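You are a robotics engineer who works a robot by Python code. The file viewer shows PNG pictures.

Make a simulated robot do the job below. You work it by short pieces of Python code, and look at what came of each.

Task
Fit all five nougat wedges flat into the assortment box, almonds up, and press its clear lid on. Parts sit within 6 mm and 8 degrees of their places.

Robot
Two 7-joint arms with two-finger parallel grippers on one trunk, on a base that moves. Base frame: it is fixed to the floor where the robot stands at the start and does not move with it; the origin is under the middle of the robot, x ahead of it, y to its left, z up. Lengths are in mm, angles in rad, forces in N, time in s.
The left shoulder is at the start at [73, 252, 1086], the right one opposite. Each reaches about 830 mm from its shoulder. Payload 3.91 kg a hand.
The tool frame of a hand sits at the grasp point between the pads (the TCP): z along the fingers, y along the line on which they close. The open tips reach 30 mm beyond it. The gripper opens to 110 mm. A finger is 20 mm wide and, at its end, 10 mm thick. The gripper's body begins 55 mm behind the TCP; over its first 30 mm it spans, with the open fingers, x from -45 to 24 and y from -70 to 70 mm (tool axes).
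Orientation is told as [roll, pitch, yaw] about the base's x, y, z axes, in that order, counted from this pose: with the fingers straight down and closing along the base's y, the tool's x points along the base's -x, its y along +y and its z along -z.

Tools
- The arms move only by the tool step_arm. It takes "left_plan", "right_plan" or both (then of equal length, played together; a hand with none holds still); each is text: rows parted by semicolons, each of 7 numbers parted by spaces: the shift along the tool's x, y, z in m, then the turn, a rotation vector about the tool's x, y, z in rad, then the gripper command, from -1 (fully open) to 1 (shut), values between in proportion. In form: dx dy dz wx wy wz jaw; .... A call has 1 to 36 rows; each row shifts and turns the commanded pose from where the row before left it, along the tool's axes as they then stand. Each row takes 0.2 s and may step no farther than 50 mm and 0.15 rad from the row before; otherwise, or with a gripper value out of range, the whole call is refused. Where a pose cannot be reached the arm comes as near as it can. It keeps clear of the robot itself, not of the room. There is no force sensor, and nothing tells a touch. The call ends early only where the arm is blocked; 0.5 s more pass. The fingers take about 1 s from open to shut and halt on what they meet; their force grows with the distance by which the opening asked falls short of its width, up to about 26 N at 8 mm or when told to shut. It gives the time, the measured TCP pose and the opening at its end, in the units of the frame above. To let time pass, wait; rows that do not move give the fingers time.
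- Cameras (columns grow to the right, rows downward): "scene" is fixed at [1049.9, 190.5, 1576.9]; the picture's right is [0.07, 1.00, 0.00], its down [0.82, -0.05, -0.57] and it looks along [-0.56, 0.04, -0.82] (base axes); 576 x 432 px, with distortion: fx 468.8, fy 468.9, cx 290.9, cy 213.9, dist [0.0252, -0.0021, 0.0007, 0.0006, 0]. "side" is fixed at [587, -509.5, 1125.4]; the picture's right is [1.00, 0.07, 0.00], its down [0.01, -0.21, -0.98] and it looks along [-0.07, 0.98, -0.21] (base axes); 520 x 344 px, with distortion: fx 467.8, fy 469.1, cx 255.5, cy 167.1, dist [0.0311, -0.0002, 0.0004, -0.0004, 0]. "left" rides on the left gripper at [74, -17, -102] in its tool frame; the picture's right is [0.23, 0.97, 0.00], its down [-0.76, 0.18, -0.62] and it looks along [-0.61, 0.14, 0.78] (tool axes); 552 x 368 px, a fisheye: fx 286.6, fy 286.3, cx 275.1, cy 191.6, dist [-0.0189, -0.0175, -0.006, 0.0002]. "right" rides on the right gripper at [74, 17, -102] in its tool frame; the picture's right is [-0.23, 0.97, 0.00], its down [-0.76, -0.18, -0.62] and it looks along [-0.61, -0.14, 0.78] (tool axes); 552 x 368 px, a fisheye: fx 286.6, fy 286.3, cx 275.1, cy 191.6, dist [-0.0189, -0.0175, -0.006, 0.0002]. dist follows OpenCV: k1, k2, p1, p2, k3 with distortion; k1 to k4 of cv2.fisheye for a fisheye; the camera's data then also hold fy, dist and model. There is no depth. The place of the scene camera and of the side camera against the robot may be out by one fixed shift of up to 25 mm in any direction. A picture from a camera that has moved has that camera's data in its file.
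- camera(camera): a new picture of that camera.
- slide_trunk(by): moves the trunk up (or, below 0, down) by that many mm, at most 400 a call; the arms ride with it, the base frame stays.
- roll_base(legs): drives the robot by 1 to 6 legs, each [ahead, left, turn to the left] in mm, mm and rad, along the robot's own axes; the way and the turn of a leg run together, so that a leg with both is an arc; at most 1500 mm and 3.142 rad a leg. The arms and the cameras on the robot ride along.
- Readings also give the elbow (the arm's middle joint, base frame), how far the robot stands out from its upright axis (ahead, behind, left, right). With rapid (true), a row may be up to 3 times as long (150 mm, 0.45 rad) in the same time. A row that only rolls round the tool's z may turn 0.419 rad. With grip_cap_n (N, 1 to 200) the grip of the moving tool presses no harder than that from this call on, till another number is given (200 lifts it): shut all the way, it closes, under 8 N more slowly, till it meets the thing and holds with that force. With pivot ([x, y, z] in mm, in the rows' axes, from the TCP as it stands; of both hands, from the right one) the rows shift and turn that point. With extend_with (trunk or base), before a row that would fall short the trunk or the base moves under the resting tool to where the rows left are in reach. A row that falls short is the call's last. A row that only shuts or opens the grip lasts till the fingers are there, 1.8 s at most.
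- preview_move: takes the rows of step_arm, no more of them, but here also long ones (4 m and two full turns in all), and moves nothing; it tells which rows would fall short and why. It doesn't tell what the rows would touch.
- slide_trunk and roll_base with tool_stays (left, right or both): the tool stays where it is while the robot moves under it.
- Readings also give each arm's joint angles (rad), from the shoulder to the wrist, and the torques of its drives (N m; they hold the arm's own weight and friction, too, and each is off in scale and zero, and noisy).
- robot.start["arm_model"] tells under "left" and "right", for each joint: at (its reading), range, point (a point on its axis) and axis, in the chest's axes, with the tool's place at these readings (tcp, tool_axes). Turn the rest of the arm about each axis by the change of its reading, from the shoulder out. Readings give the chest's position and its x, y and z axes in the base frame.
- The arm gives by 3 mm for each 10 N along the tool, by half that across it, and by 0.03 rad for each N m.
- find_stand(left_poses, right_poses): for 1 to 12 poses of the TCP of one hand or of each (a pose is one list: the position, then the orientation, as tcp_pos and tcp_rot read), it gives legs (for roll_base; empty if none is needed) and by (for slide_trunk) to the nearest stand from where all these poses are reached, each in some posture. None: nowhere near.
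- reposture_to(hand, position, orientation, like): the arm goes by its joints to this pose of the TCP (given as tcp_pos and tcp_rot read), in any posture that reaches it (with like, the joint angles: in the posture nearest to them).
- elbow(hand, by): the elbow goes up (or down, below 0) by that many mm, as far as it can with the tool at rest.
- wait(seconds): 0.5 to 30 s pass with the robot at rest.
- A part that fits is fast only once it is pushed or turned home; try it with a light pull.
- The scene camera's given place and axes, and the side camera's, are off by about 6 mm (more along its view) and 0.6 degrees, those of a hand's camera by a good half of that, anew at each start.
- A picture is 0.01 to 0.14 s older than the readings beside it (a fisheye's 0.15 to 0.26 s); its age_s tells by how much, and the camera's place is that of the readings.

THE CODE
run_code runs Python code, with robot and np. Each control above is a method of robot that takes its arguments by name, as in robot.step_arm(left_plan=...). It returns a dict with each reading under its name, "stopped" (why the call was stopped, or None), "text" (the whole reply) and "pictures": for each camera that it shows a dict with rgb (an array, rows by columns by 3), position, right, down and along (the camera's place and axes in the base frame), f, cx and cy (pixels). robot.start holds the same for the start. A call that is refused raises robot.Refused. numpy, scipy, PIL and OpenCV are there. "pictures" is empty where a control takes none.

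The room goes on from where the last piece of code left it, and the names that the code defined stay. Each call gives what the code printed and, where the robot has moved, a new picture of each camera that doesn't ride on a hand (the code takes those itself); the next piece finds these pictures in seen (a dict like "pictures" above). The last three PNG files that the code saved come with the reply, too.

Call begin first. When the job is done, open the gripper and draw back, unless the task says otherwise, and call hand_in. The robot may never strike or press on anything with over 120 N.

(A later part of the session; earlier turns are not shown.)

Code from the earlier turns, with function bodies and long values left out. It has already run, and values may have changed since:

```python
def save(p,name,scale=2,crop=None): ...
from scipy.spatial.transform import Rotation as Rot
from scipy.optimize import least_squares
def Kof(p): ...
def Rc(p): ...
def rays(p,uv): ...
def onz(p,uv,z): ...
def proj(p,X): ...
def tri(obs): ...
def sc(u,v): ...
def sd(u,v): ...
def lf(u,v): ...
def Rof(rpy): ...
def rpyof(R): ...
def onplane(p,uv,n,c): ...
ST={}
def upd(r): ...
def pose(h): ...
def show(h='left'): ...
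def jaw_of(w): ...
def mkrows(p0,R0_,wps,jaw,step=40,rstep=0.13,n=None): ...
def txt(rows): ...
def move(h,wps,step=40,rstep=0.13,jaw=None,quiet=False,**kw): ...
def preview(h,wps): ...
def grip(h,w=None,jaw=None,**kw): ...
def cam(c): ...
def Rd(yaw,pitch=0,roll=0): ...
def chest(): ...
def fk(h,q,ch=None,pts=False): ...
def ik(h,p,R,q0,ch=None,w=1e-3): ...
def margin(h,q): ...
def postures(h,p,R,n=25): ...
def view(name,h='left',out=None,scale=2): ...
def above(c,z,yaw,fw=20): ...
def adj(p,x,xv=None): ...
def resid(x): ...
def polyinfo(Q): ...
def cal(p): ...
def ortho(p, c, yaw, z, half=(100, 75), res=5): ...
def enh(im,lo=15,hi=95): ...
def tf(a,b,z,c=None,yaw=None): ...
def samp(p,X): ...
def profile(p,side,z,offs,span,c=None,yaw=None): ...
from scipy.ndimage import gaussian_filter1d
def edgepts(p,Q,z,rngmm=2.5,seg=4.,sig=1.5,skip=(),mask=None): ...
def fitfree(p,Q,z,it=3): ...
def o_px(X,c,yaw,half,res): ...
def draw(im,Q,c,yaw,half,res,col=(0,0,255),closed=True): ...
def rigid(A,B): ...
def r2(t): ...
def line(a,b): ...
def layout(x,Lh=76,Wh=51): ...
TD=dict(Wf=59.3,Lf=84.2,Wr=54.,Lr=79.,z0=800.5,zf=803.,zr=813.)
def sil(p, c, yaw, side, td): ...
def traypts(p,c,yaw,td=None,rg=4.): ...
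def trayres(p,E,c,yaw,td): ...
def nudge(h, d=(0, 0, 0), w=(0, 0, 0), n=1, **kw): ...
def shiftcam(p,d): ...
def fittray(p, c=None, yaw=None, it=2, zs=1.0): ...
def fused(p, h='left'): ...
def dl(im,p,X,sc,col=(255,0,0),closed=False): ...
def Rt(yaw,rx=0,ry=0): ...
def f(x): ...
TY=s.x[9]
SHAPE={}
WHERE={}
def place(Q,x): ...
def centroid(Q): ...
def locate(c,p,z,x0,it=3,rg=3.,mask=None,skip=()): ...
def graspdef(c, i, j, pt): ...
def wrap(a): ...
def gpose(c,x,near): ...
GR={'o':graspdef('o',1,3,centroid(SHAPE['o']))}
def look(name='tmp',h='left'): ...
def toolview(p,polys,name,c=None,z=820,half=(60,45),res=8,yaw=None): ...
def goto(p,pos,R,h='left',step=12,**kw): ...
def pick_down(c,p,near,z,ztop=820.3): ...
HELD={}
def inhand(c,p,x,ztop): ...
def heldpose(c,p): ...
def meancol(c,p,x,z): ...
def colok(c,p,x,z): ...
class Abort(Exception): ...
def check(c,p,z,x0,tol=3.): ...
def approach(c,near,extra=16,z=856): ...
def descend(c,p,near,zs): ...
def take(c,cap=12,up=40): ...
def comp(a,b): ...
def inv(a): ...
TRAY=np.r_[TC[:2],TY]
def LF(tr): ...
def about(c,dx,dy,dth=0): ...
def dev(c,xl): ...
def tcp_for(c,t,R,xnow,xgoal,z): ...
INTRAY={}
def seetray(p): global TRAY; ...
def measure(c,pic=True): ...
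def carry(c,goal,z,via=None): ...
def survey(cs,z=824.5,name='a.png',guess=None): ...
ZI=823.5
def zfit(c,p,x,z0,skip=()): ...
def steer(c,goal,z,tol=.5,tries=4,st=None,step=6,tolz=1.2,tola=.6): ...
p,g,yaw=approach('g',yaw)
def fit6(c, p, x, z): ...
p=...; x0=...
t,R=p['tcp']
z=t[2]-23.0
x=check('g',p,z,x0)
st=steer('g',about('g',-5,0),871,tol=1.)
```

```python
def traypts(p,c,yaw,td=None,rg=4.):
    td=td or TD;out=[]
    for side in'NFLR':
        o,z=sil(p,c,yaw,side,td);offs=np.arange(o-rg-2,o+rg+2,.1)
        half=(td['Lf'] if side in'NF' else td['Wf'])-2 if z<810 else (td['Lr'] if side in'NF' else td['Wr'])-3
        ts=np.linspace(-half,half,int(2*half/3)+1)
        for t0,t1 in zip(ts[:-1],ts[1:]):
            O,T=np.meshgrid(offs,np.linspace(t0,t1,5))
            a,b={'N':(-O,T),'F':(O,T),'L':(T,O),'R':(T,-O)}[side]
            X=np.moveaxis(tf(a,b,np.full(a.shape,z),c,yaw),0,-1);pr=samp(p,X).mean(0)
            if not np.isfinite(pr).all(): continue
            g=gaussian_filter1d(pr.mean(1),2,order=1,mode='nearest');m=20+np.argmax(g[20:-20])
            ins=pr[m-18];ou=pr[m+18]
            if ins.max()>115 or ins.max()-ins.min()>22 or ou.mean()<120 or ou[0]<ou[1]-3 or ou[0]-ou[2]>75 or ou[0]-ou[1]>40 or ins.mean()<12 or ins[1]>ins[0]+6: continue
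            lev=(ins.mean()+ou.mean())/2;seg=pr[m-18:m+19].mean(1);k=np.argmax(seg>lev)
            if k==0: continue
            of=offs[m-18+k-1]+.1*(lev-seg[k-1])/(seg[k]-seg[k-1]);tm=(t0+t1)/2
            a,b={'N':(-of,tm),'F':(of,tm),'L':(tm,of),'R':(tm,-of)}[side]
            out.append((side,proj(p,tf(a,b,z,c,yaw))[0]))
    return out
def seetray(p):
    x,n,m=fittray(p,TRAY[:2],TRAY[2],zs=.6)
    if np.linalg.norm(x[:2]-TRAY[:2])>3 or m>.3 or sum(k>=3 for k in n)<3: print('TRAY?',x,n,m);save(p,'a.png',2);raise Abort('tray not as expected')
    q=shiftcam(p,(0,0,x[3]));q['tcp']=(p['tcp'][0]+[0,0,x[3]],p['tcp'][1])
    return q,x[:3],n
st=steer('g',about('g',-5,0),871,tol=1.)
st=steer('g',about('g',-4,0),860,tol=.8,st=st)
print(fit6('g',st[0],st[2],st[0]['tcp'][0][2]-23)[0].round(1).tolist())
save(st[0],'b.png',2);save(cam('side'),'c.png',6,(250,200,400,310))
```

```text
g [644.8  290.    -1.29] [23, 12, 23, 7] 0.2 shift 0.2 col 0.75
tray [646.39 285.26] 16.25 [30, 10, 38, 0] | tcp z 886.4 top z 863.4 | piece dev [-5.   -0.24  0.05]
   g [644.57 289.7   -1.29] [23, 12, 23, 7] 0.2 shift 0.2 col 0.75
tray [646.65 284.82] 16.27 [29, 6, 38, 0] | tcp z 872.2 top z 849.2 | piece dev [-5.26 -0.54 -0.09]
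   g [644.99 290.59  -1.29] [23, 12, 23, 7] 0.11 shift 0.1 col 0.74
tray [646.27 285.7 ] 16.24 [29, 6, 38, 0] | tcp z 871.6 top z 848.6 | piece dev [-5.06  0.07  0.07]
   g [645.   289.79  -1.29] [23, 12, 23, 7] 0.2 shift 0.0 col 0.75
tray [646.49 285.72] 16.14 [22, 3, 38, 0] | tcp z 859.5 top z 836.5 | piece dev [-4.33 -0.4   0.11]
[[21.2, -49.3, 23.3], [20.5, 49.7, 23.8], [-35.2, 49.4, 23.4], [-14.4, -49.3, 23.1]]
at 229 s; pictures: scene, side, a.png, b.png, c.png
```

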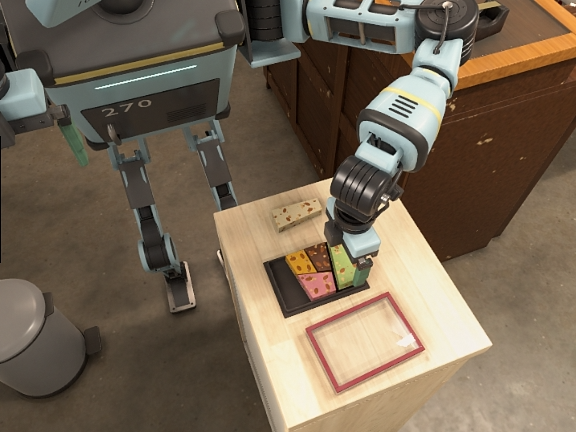

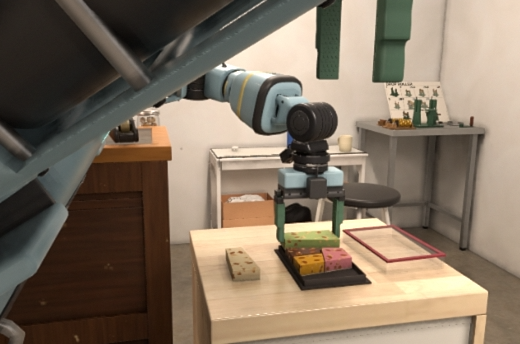

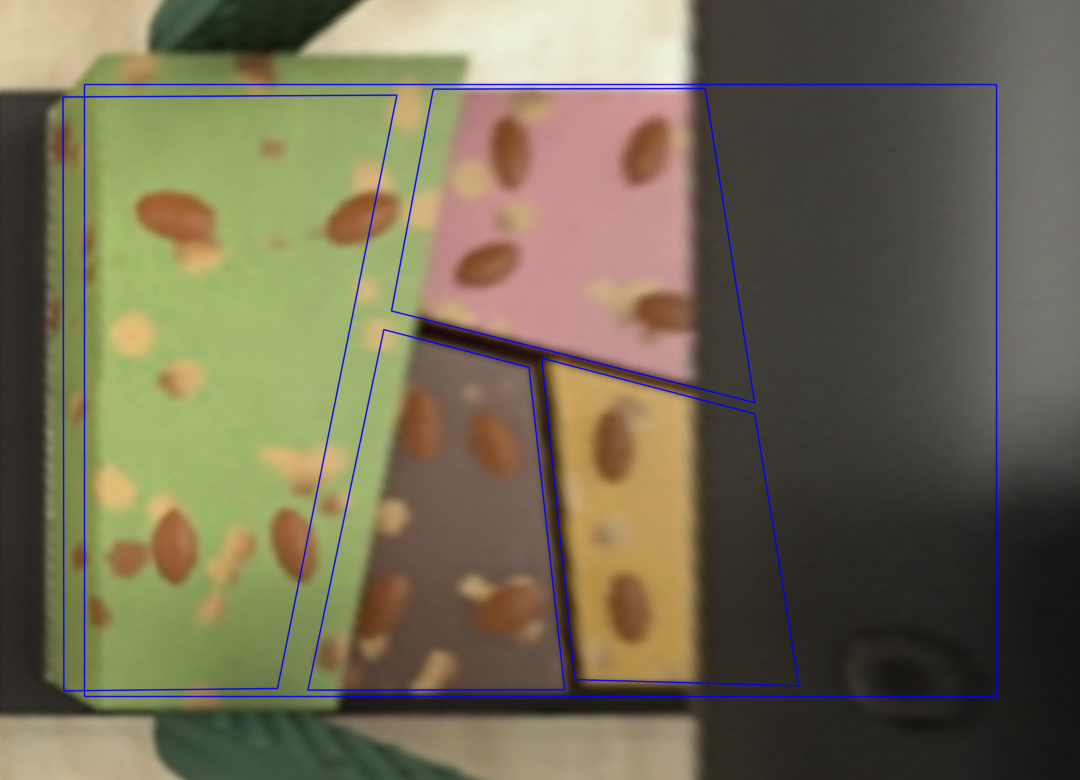

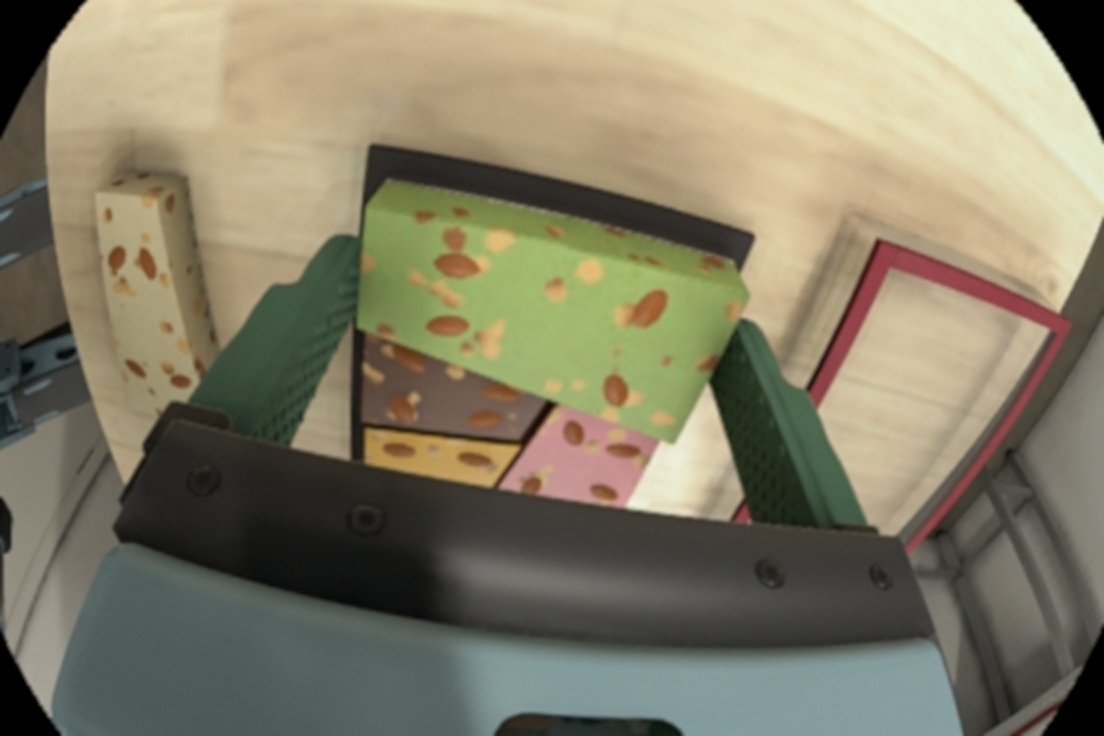

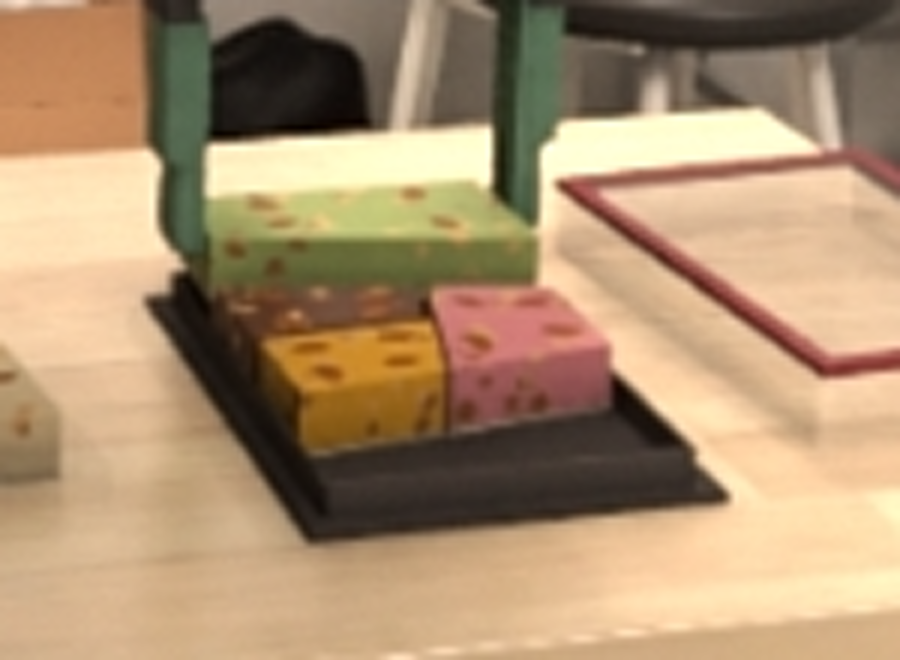

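```python
def seetray(p):
    x,n,m=fittray(p,TRAY[:2],TRAY[2],zs=.6)
    if np.linalg.norm(x[:2]-TRAY[:2])>3 or m>.3 or max(n[:2])<8 or max(n[2:])<8: print('TRAY?',x,n,m);save(p,'a.png',2);raise Abort('tray not as expected')
    q=shiftcam(p,(0,0,x[3]));q['tcp']=(p['tcp'][0]+[0,0,x[3]],p['tcp'][1])
    return q,x[:3],n
st=steer('g',about('g',.8,0),859.5,tol=.5,st=st,step=3,tola=.35)
st=steer('g',about('g',.8,0),853,tol=1.,st=st,step=3,tries=1)
print(fit6('g',st[0],st[2],st[0]['tcp'][0][2]-23)[0].round(1).tolist())
save(st[0],'b.png',2);save(cam('side'),'c.png',6,(250,200,400,310))
```

```text
g [646.15 285.49  -1.29] [23, 12, 23, 7] 0.21 shift 0.2 col 0.75
tray [646.18 285.38] 16.23 [25, 4, 38, 0] | tcp z 860.3 top z 837.3 | piece dev [-0.11  0.01 -0.02]
   g [646.08 285.6   -1.29] [23, 12, 23, 7] 0.21 shift 0.2 col 0.75
tray [646.18 285.42] 16.23 [27, 4, 38, 0] | tcp z 859.9 top z 836.9 | piece dev [-0.2   0.   -0.05]
   g [645.49 284.09  -1.29] [23, 12, 22, 7] 0.2 shift 0.2 col 0.74
tray [645.87 285.2 ] 16.25 [25, 5, 38, 0] | tcp z 858.5 top z 835.5 | piece dev [ 0.98 -0.38 -0.32]
   g [647.31 283.19  -1.29] [23, 12, 23, 7] 0.2 shift 0.2 col 0.75
tray [645.99 284.7 ] 16.19 [26, 5, 38, 0] | tcp z 852.4 top z 829.4 | piece dev [ 1.83  0.95 -0.11]
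[[21.7, -49.1, 22.9], [20.3, 49.9, 24.1], [-35.3, 49.3, 23.5], [-13.9, -49.2, 22.5]]
at 233 s; pictures: scene, side, a.png, b.png, c.png
```

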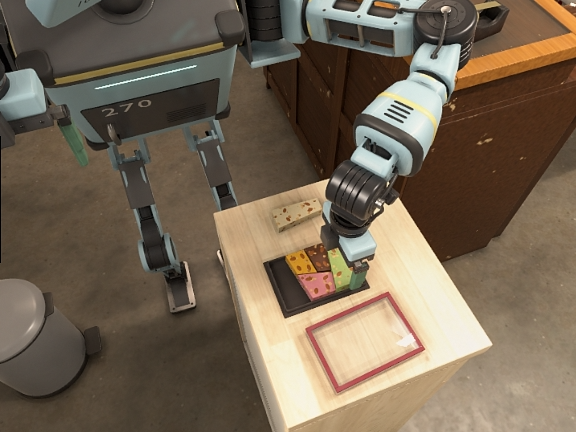

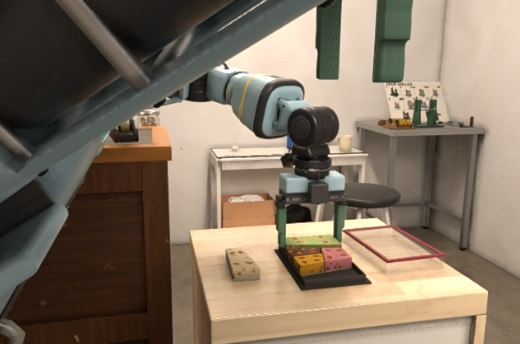

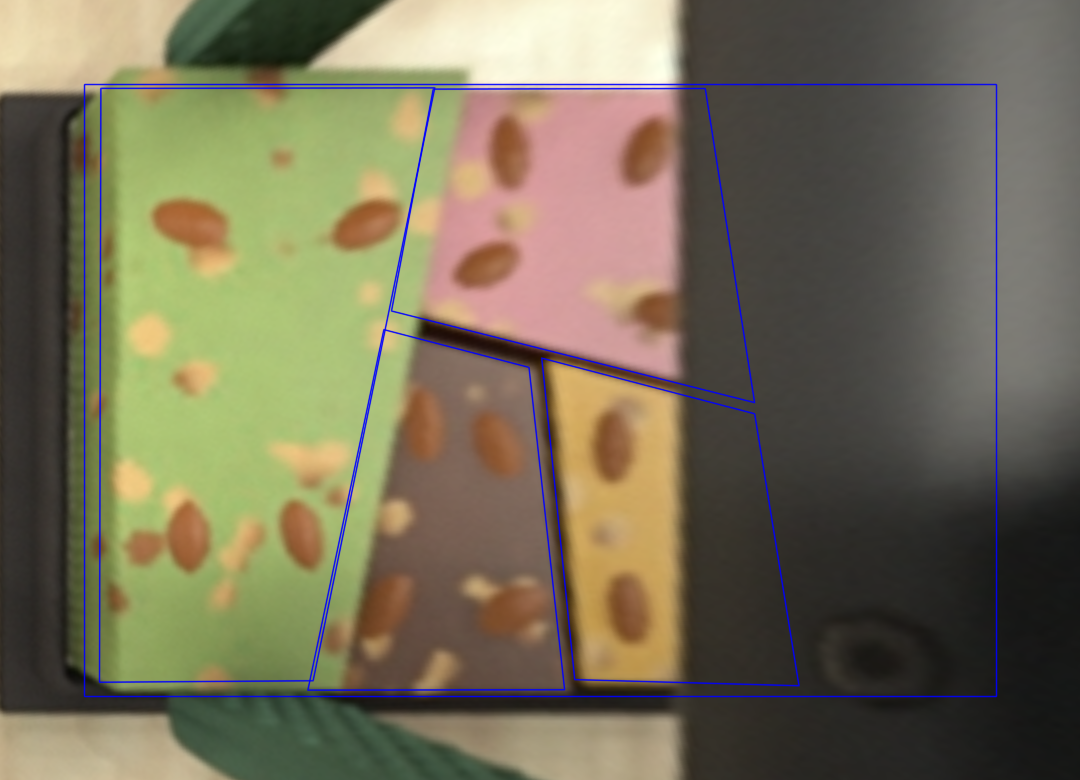

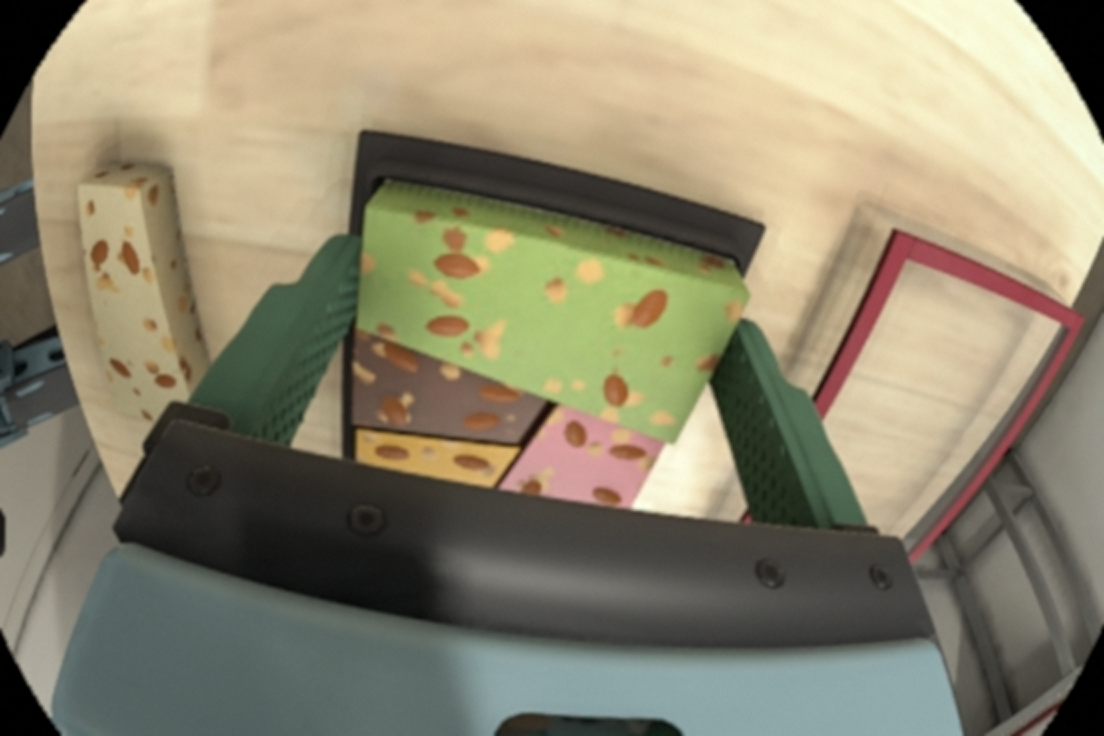

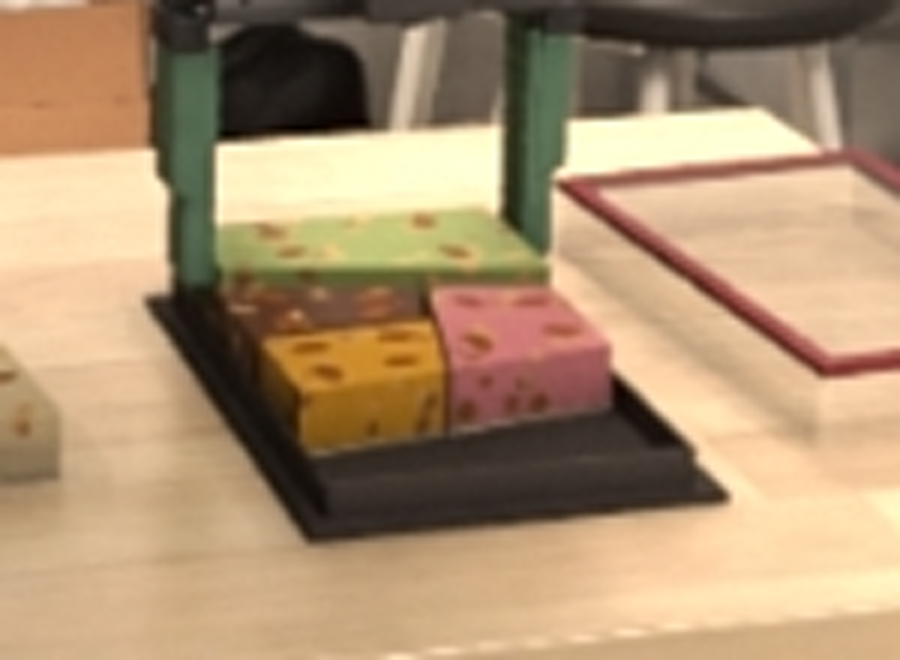

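```python
st=steer('g',about('g',.2,.2),848,tol=.7,st=st,step=3,tries=2)
dz=846.5-st[0]['tcp'][0][2];nudge('left',(0,0,dz));st=measure('g')
grip('left',jaw=-1);nudge('left',(0,0,45),n=5)
INTRAY['g']=st[3]
move('left',[(tf(0,0,890),Rd(TY))],jaw=-1,quiet=True)
p,tr=survey('obpg',z=ZI)
save(cam('side'),'c.png',6,(250,200,400,310))
```

```text
g [645.57 285.69  -1.29] [23, 12, 23, 7] 0.11 shift 0.3 col 0.75
tray [646.02 285.79] 16.13 [25, 5, 38, 0] | tcp z 848.1 top z 825.1 | piece dev [-0.03 -0.5   0.04]
   g [645.94 285.76  -1.29] [23, 12, 23, 7] 0.18 shift 0.1 col 0.75
tray [646.43 286.04] 16.15 [25, 5, 38, 1] | tcp z 846.9 top z 823.9 | piece dev [ 0.14 -0.48 -0.09]
grip 110.0 None
tray [646.51 285.17] 16.14 [55, 15, 3, 25]
o [-0.64  1.25 -0.66] [7, 10, 8, 12] 0.1 0.75
b [-0.28 -0.28  0.25] [9, 14, 4, 12] 0.17 0.7875
p [0.05 0.52 0.06] [14, 8, 10, 11] 0.09 0.7875
g [-0.35 -0.65 -0.  ] [23, 12, 23, 7] 0.2 0.7625
at 241 s; pictures: scene, side, a.png, c.png
```

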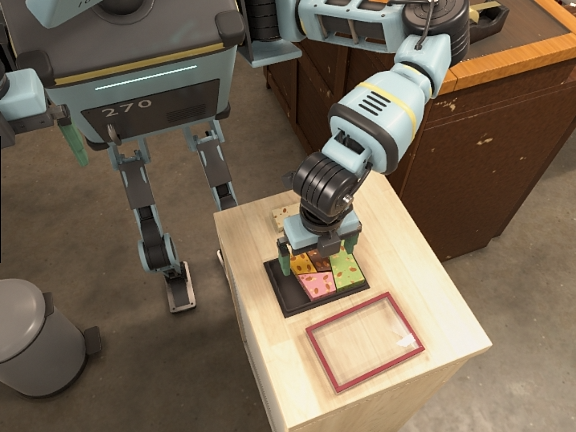

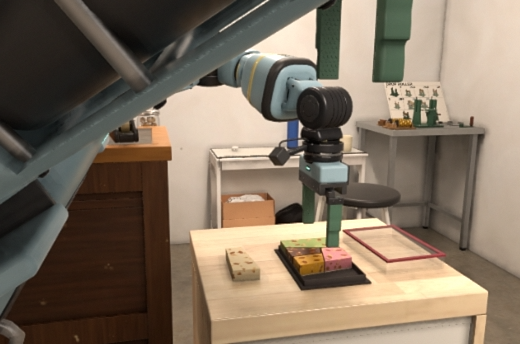

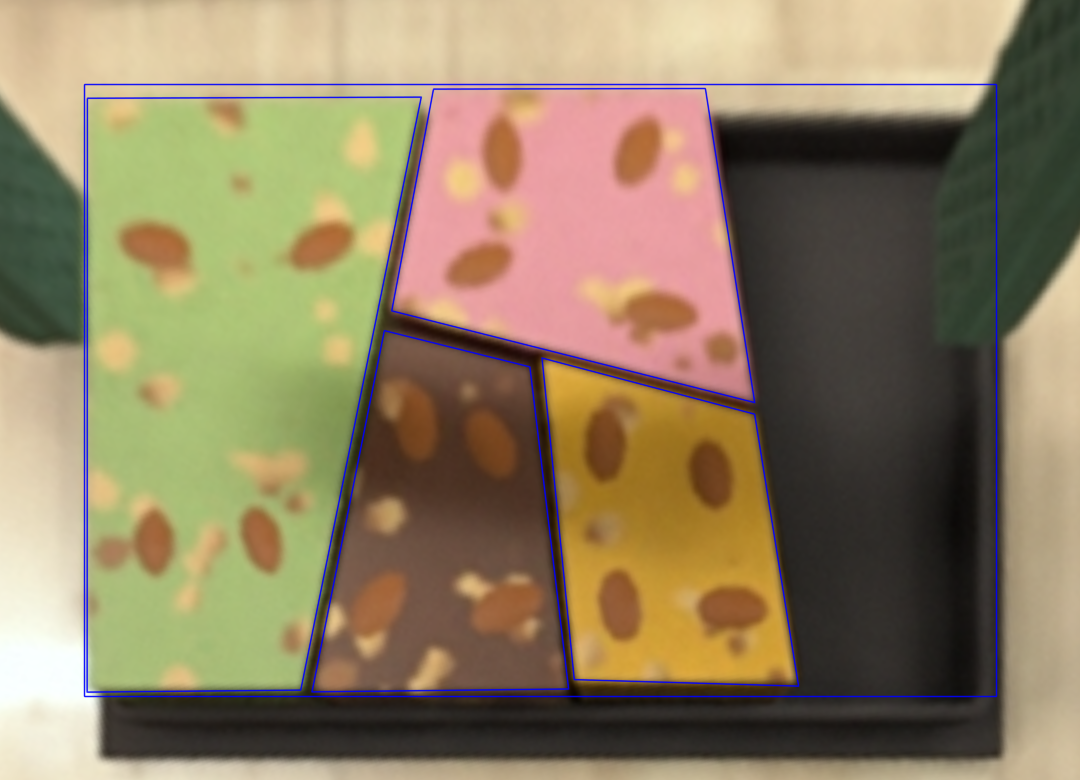

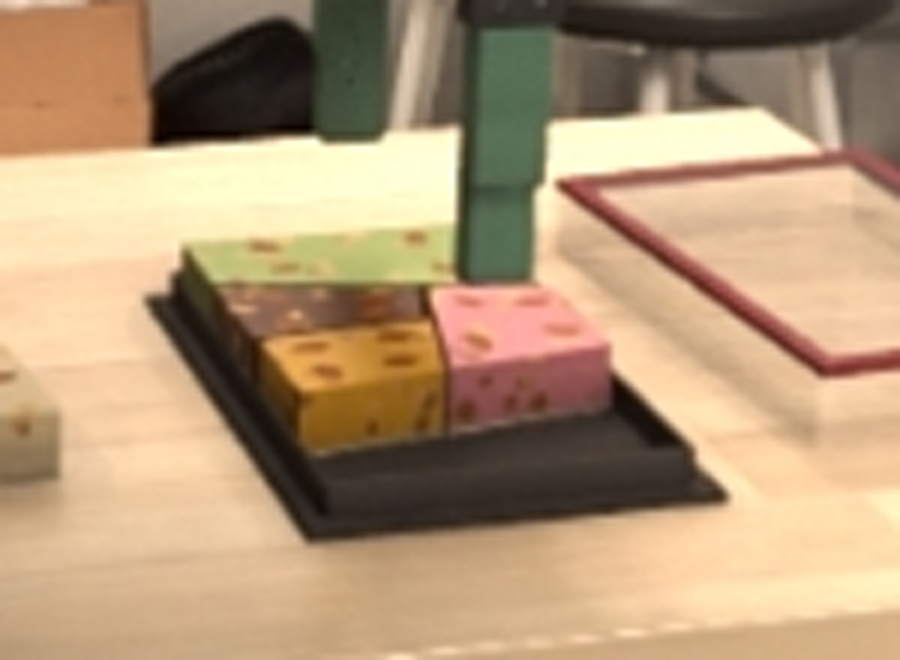

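```python
Q=SHAPE['w'];GR['w']=graspdef('w',1,3,np.array([57.5,0.]));print(GR['w'],np.degrees(GR['w'][1]),centroid(Q),Q)
g,yaw=gpose('w',WHERE['w'],np.radians(14));print(g,np.degrees(yaw))
wp=[(np.r_[g,890],Rd(yaw))];print(preview('left',wp));move('left',wp,jaw=-1)
p=look();WHERE['w']=check('w',p,820.3,WHERE['w']);save(p,'b.png',2)
p,g,yaw=approach('w',yaw);print('z by size',zfit('w',p,WHERE['w'],820.3));show()
```

```text
(array([57.5,  0. ]), np.float64(-1.569708007795137), np.float64(98.53500798794889)) -89.93764391454988 [55.97  3.36] [[ 75.15  49.3 ]
 [ 75.29 -49.26]
 [ 45.08 -49.27]
 [ 29.41  49.22]]
[506.54 262.29] 14.034968637579182
every row is in reach
t 242.7 left [507.8, 262.6, 889.3] [0.001, -0.003, 0.248] w 110.0 q [2.519, 0.89, -2.053, 2.398, 1.63, -1.281, 1.4] elb [357.7, 519.8, 1166.4] chest [273.0, -19.0, 1096.0] stopped None
   err [ 1.3  0.3 -0.7] [0.002, -0.003, 0.003]
   w [563.07 276.53  -2.89] [23, 6, 23, 10] 0.35 shift 0.8 col 0.81
   w [562.42 276.86  -2.89] [23, 6, 22, 10] 0.27 shift 0.7 col 0.79
   w [562.27 277.01  -2.89] [23, 6, 22, 10] 0.29 shift 0.2 col 0.78
off [0.37 0.25 0.04] [3.78 0.63 4.9 ]
z by size 819.2817483189235
t 246.1 left [506.4, 262.5, 855.9] [-0.003, 0.001, 0.247] w 110.0 q [2.475, 0.874, -2.114, 2.393, 1.541, -1.223, 1.422] elb [366.4, 515.4, 1148.7] chest [274.0, -20.0, 1091.2] stopped None
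at 246 s; pictures: scene, side, b.png, a.png
```

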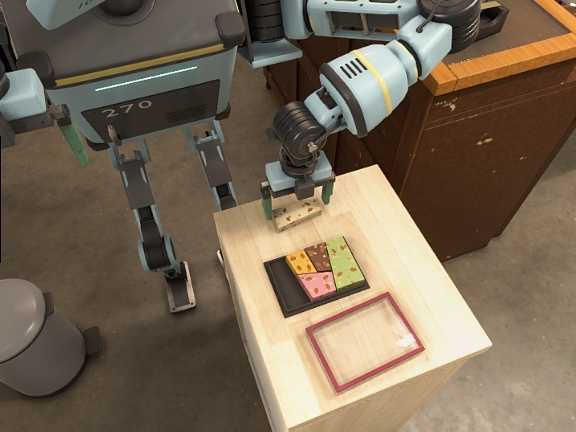

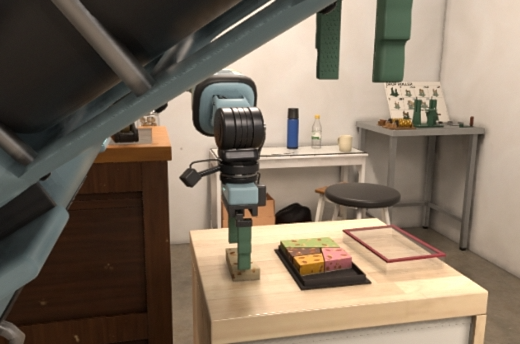

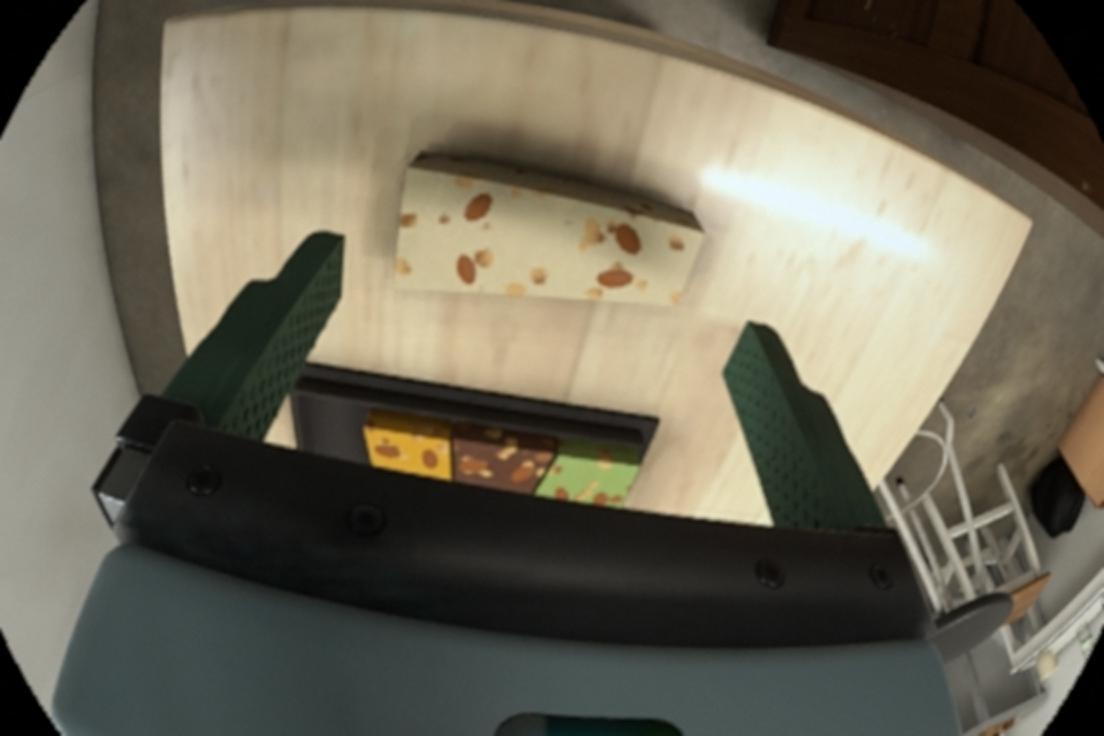

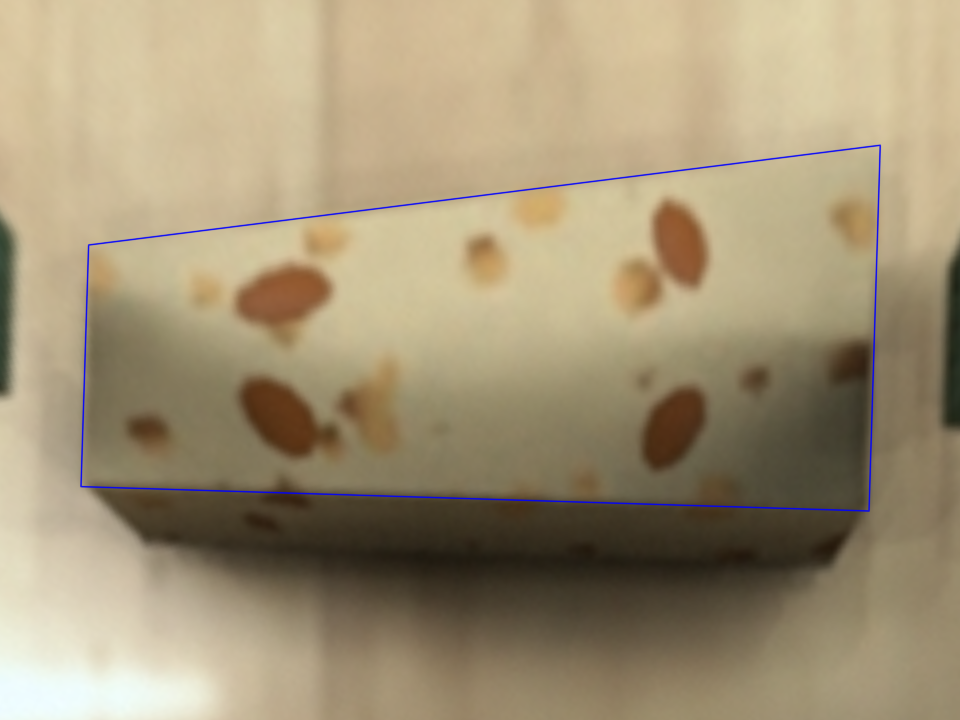

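```python
p=descend('w',p,yaw,[846,841]);print('z by size',zfit('w',p,WHERE['w'],820.3),p['tcp'][0])
p=take('w',cap=20,up=44);x0,z=heldpose('w',p);print(z,zfit('w',p,x0,z),fit6('w',p,x0,z-1));show()
```

```text
off [-1.32 -0.26 -1.05] [-3.72  2.26 -3.31]
   w [562.3  276.17  -2.89] [23, 6, 22, 10] 0.29 shift 0.8 col 0.78
off [ 0.11 -0.58 -0.01] [-3.85  2.49 -3.91]
   w [562.7  276.39  -2.9 ] [23, 6, 21, 10] 0.23 shift 0.5 col 0.79
z by size 819.9043771043766 [506.46 262.6  841.01]
grip 98.5 None
expected 98.53500798794889
   w [562.65 276.43  -2.9 ] [23, 6, 21, 10] 0.28 shift 0.1 col 0.79
[506.47 262.71 841.2 ]
in hand [[17.7, -49.5, 21.0], [17.1, 49.0, 20.8], [-13.1, 48.8, 20.8], [-28.1, -49.8, 21.0]]
   w [563.28 274.65  -2.9 ] [23, 6, 22, 10] 0.28 shift 0.2 col 0.78
slip [ 0.25 -0.07 -0.  ] 98.5
863.5722721395042 863.0707972132504 (array([[ 18.13, -48.62,  19.33],
       [ 16.14,  49.89,  21.89],
       [-14.06,  49.23,  22.47],
       [-27.59, -49.55,  20.2 ]]), np.float64(0.11235919262007954))
t 252.2 left [506.5, 261.2, 884.8] [-0.001, 0.001, 0.252] w 98.5 q [2.531, 0.885, -2.07, 2.398, 1.632, -1.265, 1.407] elb [359.4, 518.6, 1166.2] chest [273.9, -21.8, 1093.6] stopped None
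at 252 s; pictures: scene, side, a.png, b.png
```

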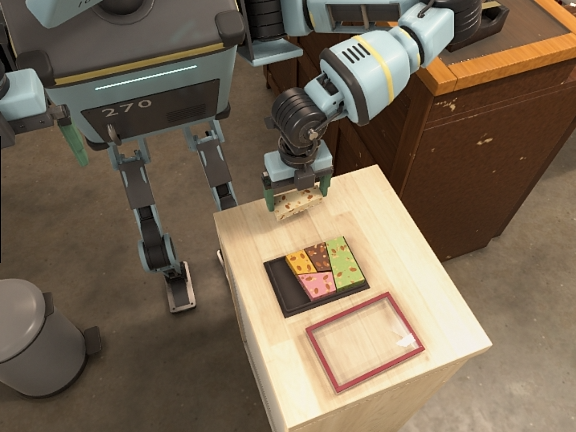

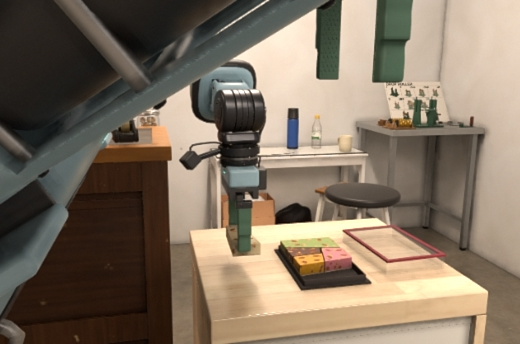

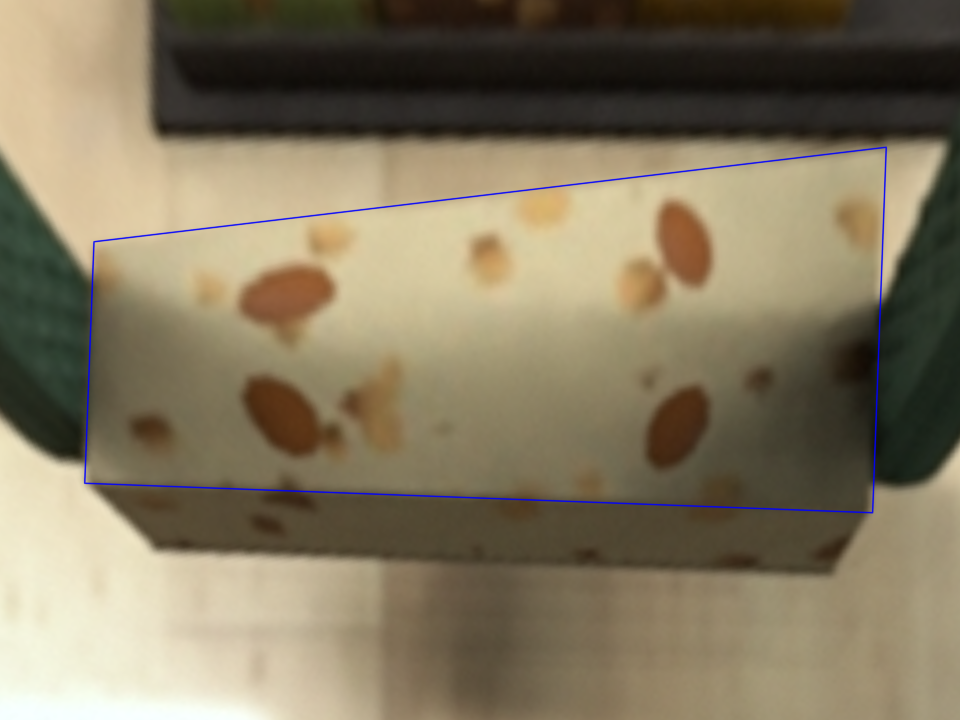

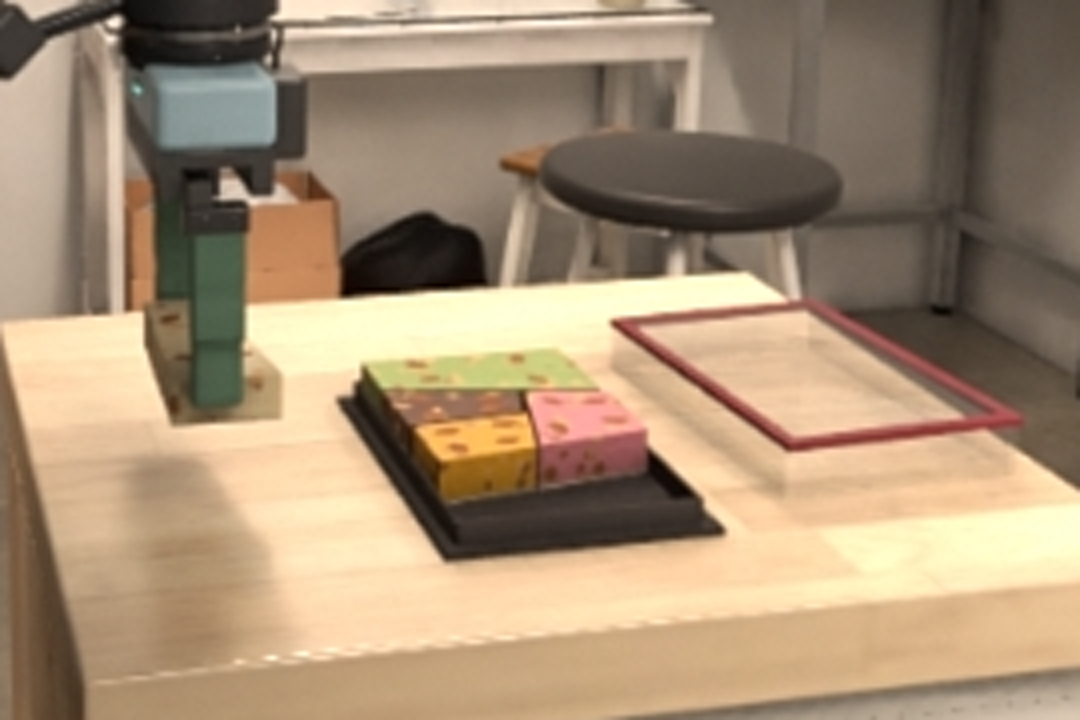

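```python
t,R=p['tcp'];z=t[2]-21.7;x=check('w',p,z,x0);inhand('w',p,x,z);HELD['w'][:,2]=21.7
carry('w',about('w',5,0),886)
st=steer('w',about('w',5,0),870,tol=1.)
st=steer('w',about('w',4,0),859,tol=.8,st=st)
print(fit6('w',st[0],st[2],st[0]['tcp'][0][2]-21.7)[0].round(1).tolist())
save(st[0],'b.png',2);save(cam('side'),'c.png',6,(250,200,400,310))
```

```text
w [563.71 274.97  -2.9 ] [23, 6, 22, 10] 0.19 shift 0.7 col 0.78
in hand [[17.0, -49.4, 21.8], [16.4, 49.2, 21.6], [-13.8, 49.0, 21.6], [-28.7, -49.7, 21.8]]
to [663.65 223.8  886.  ] 106.64866783717795
every row is in reach
t 256.1 left [663.8, 223.2, 886.5] [-0.006, 0.003, 1.861] w 98.5 q [2.473, 0.494, -2.049, 1.815, 1.819, -1.213, 2.777] elb [461.1, 435.0, 1177.0] chest [273.6, -20.6, 1092.2] stopped None
   err [ 0.1 -0.6  0.5] [-0.001, -0.007, -0.0]
   w [646.58 279.31  -1.28] [23, 6, 23, 10] 0.11 shift 0.4 col 0.82
tray [647.18 284.44] 16.17 [6, 26, 0, 27] | tcp z 887.2 top z 865.5 | piece dev [ 4.74 -1.67  0.34]
   w [646.29 280.45  -1.29] [23, 6, 23, 10] 0.1 shift 0.4 col 0.84
tray [645.41 285.13] 16.18 [4, 23, 0, 33] | tcp z 870.1 top z 848.4 | piece dev [ 4.74 -0.53 -0.07]
   w [648.38 280.31  -1.29] [23, 6, 23, 10] 0.15 shift 0.4 col 0.84
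tray [646.29 284.01] 16.14 [4, 21, 0, 17] | tcp z 858.6 top z 836.9 | piece dev [ 4.14  0.84 -0.14]
   w [647.8  280.94  -1.29] [23, 6, 23, 10] 0.11 shift 0.4 col 0.84
tray [646.56 284.59] 16.19 [3, 22, 0, 35] | tcp z 858.5 top z 836.8 | piece dev [ 3.86  0.03 -0.15]
[[17.5, -49.4, 21.3], [17.3, 49.1, 21.0], [-12.9, 49.0, 21.0], [-28.2, -49.5, 21.3]]
at 261 s; pictures: scene, side, a.png, b.png, c.png
```

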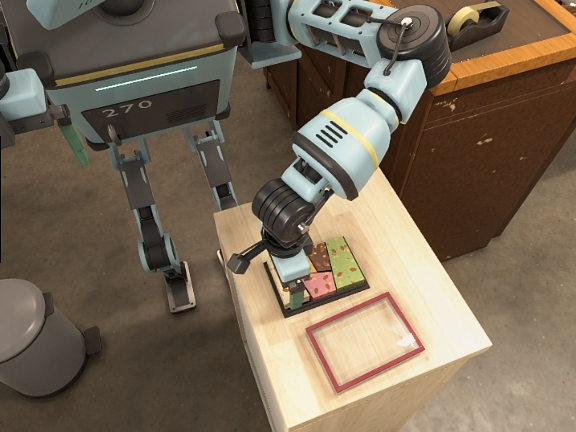

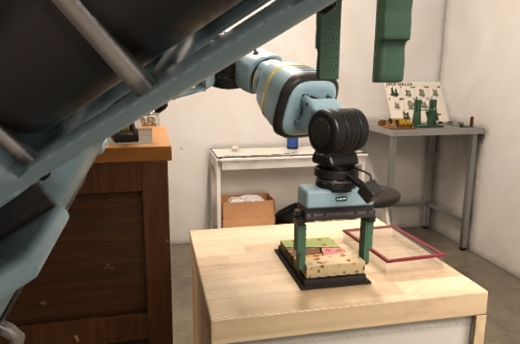

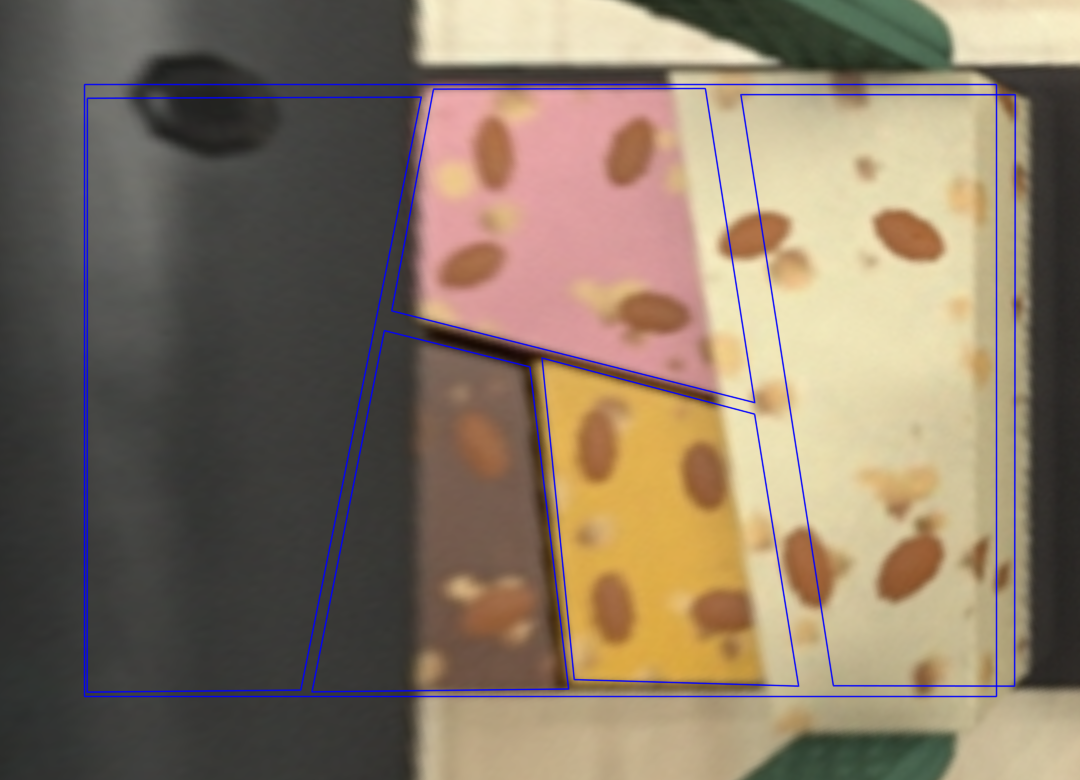

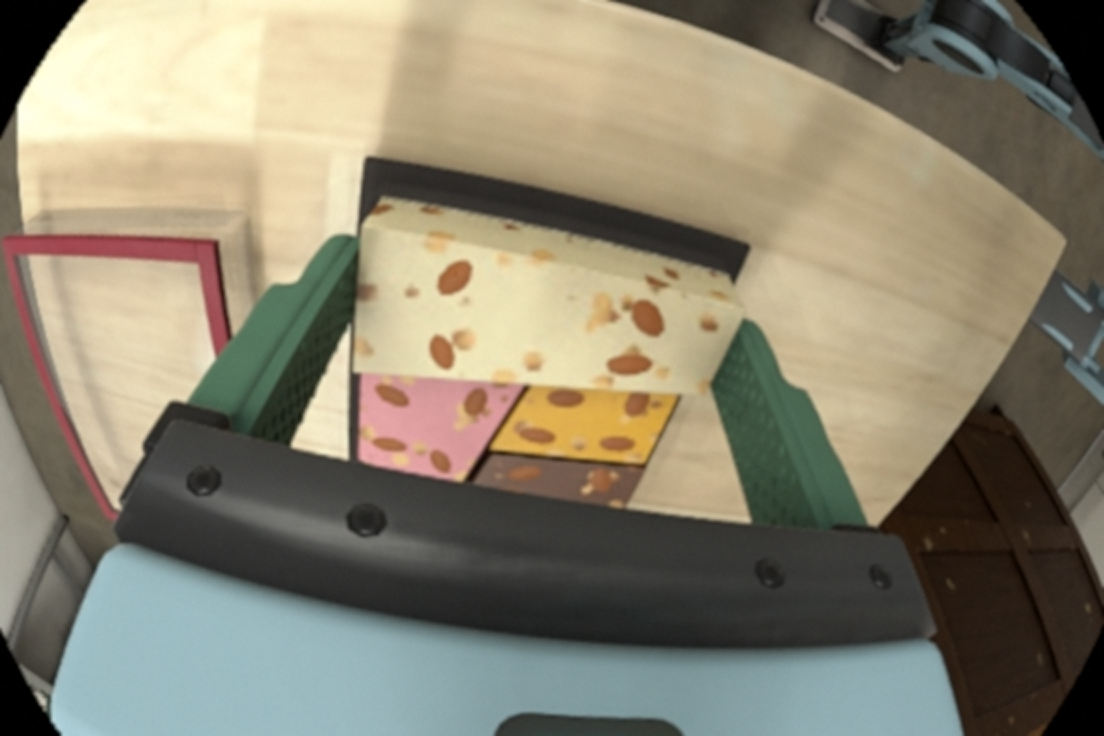

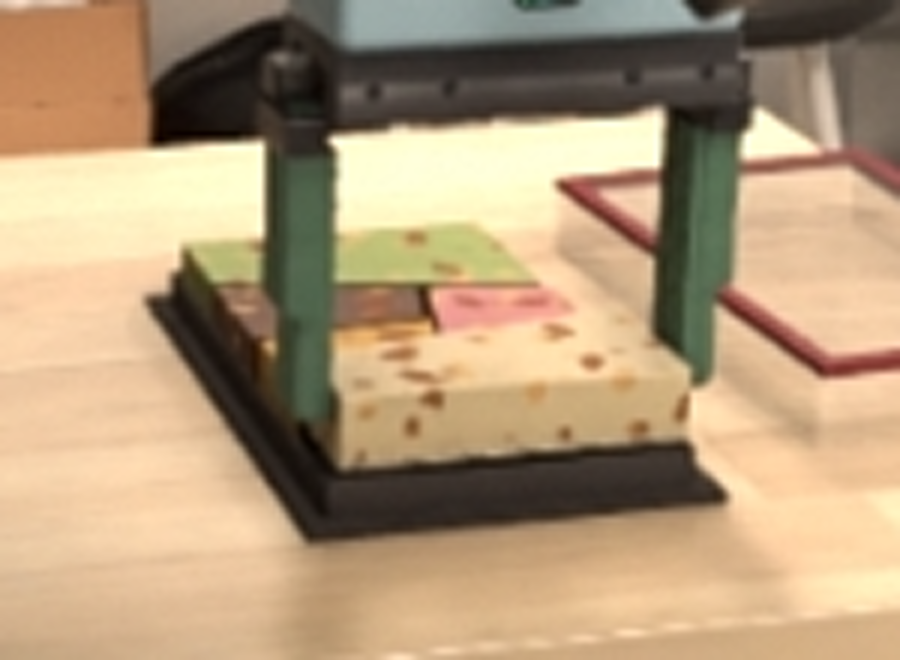

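```python
st=steer('w',about('w',-1.2,0),858.5,tol=.6,st=st,step=3,tola=.35)
r=nudge('left',(0,0,-6.5),n=3);st=measure('w')
print(fit6('w',st[0],st[2],st[0]['tcp'][0][2]-21.7)[0].round(1).tolist())
save(st[0],'b.png',2);save(cam('side'),'c.png',6,(250,200,400,310))
```

```text
w [647.24 284.42  -1.28] [23, 6, 23, 10] 0.11 shift 0.3 col 0.82
tray [646.99 284.28] 16.22 [5, 22, 0, 17] | tcp z 857.9 top z 836.2 | piece dev [-0.08  0.51  0.24]
   w [646.07 285.99  -1.28] [23, 6, 23, 10] 0.11 shift 0.3 col 0.82
tray [646.74 284.84] 16.11 [5, 24, 0, 20] | tcp z 858.7 top z 837.0 | piece dev [-1.31 -0.04  0.29]
   w [645.88 285.41  -1.29] [23, 6, 23, 10] 0.1 shift 0.3 col 0.82
tray [646.5  284.66] 16.14 [5, 26, 0, 37] | tcp z 852.5 top z 830.8 | piece dev [-0.9  -0.27  0.12]
[[17.4, -49.5, 21.5], [17.3, 49.1, 20.9], [-13.0, 49.0, 20.9], [-28.3, -49.6, 21.5]]
at 264 s; pictures: scene, side, a.png, b.png, c.png
```

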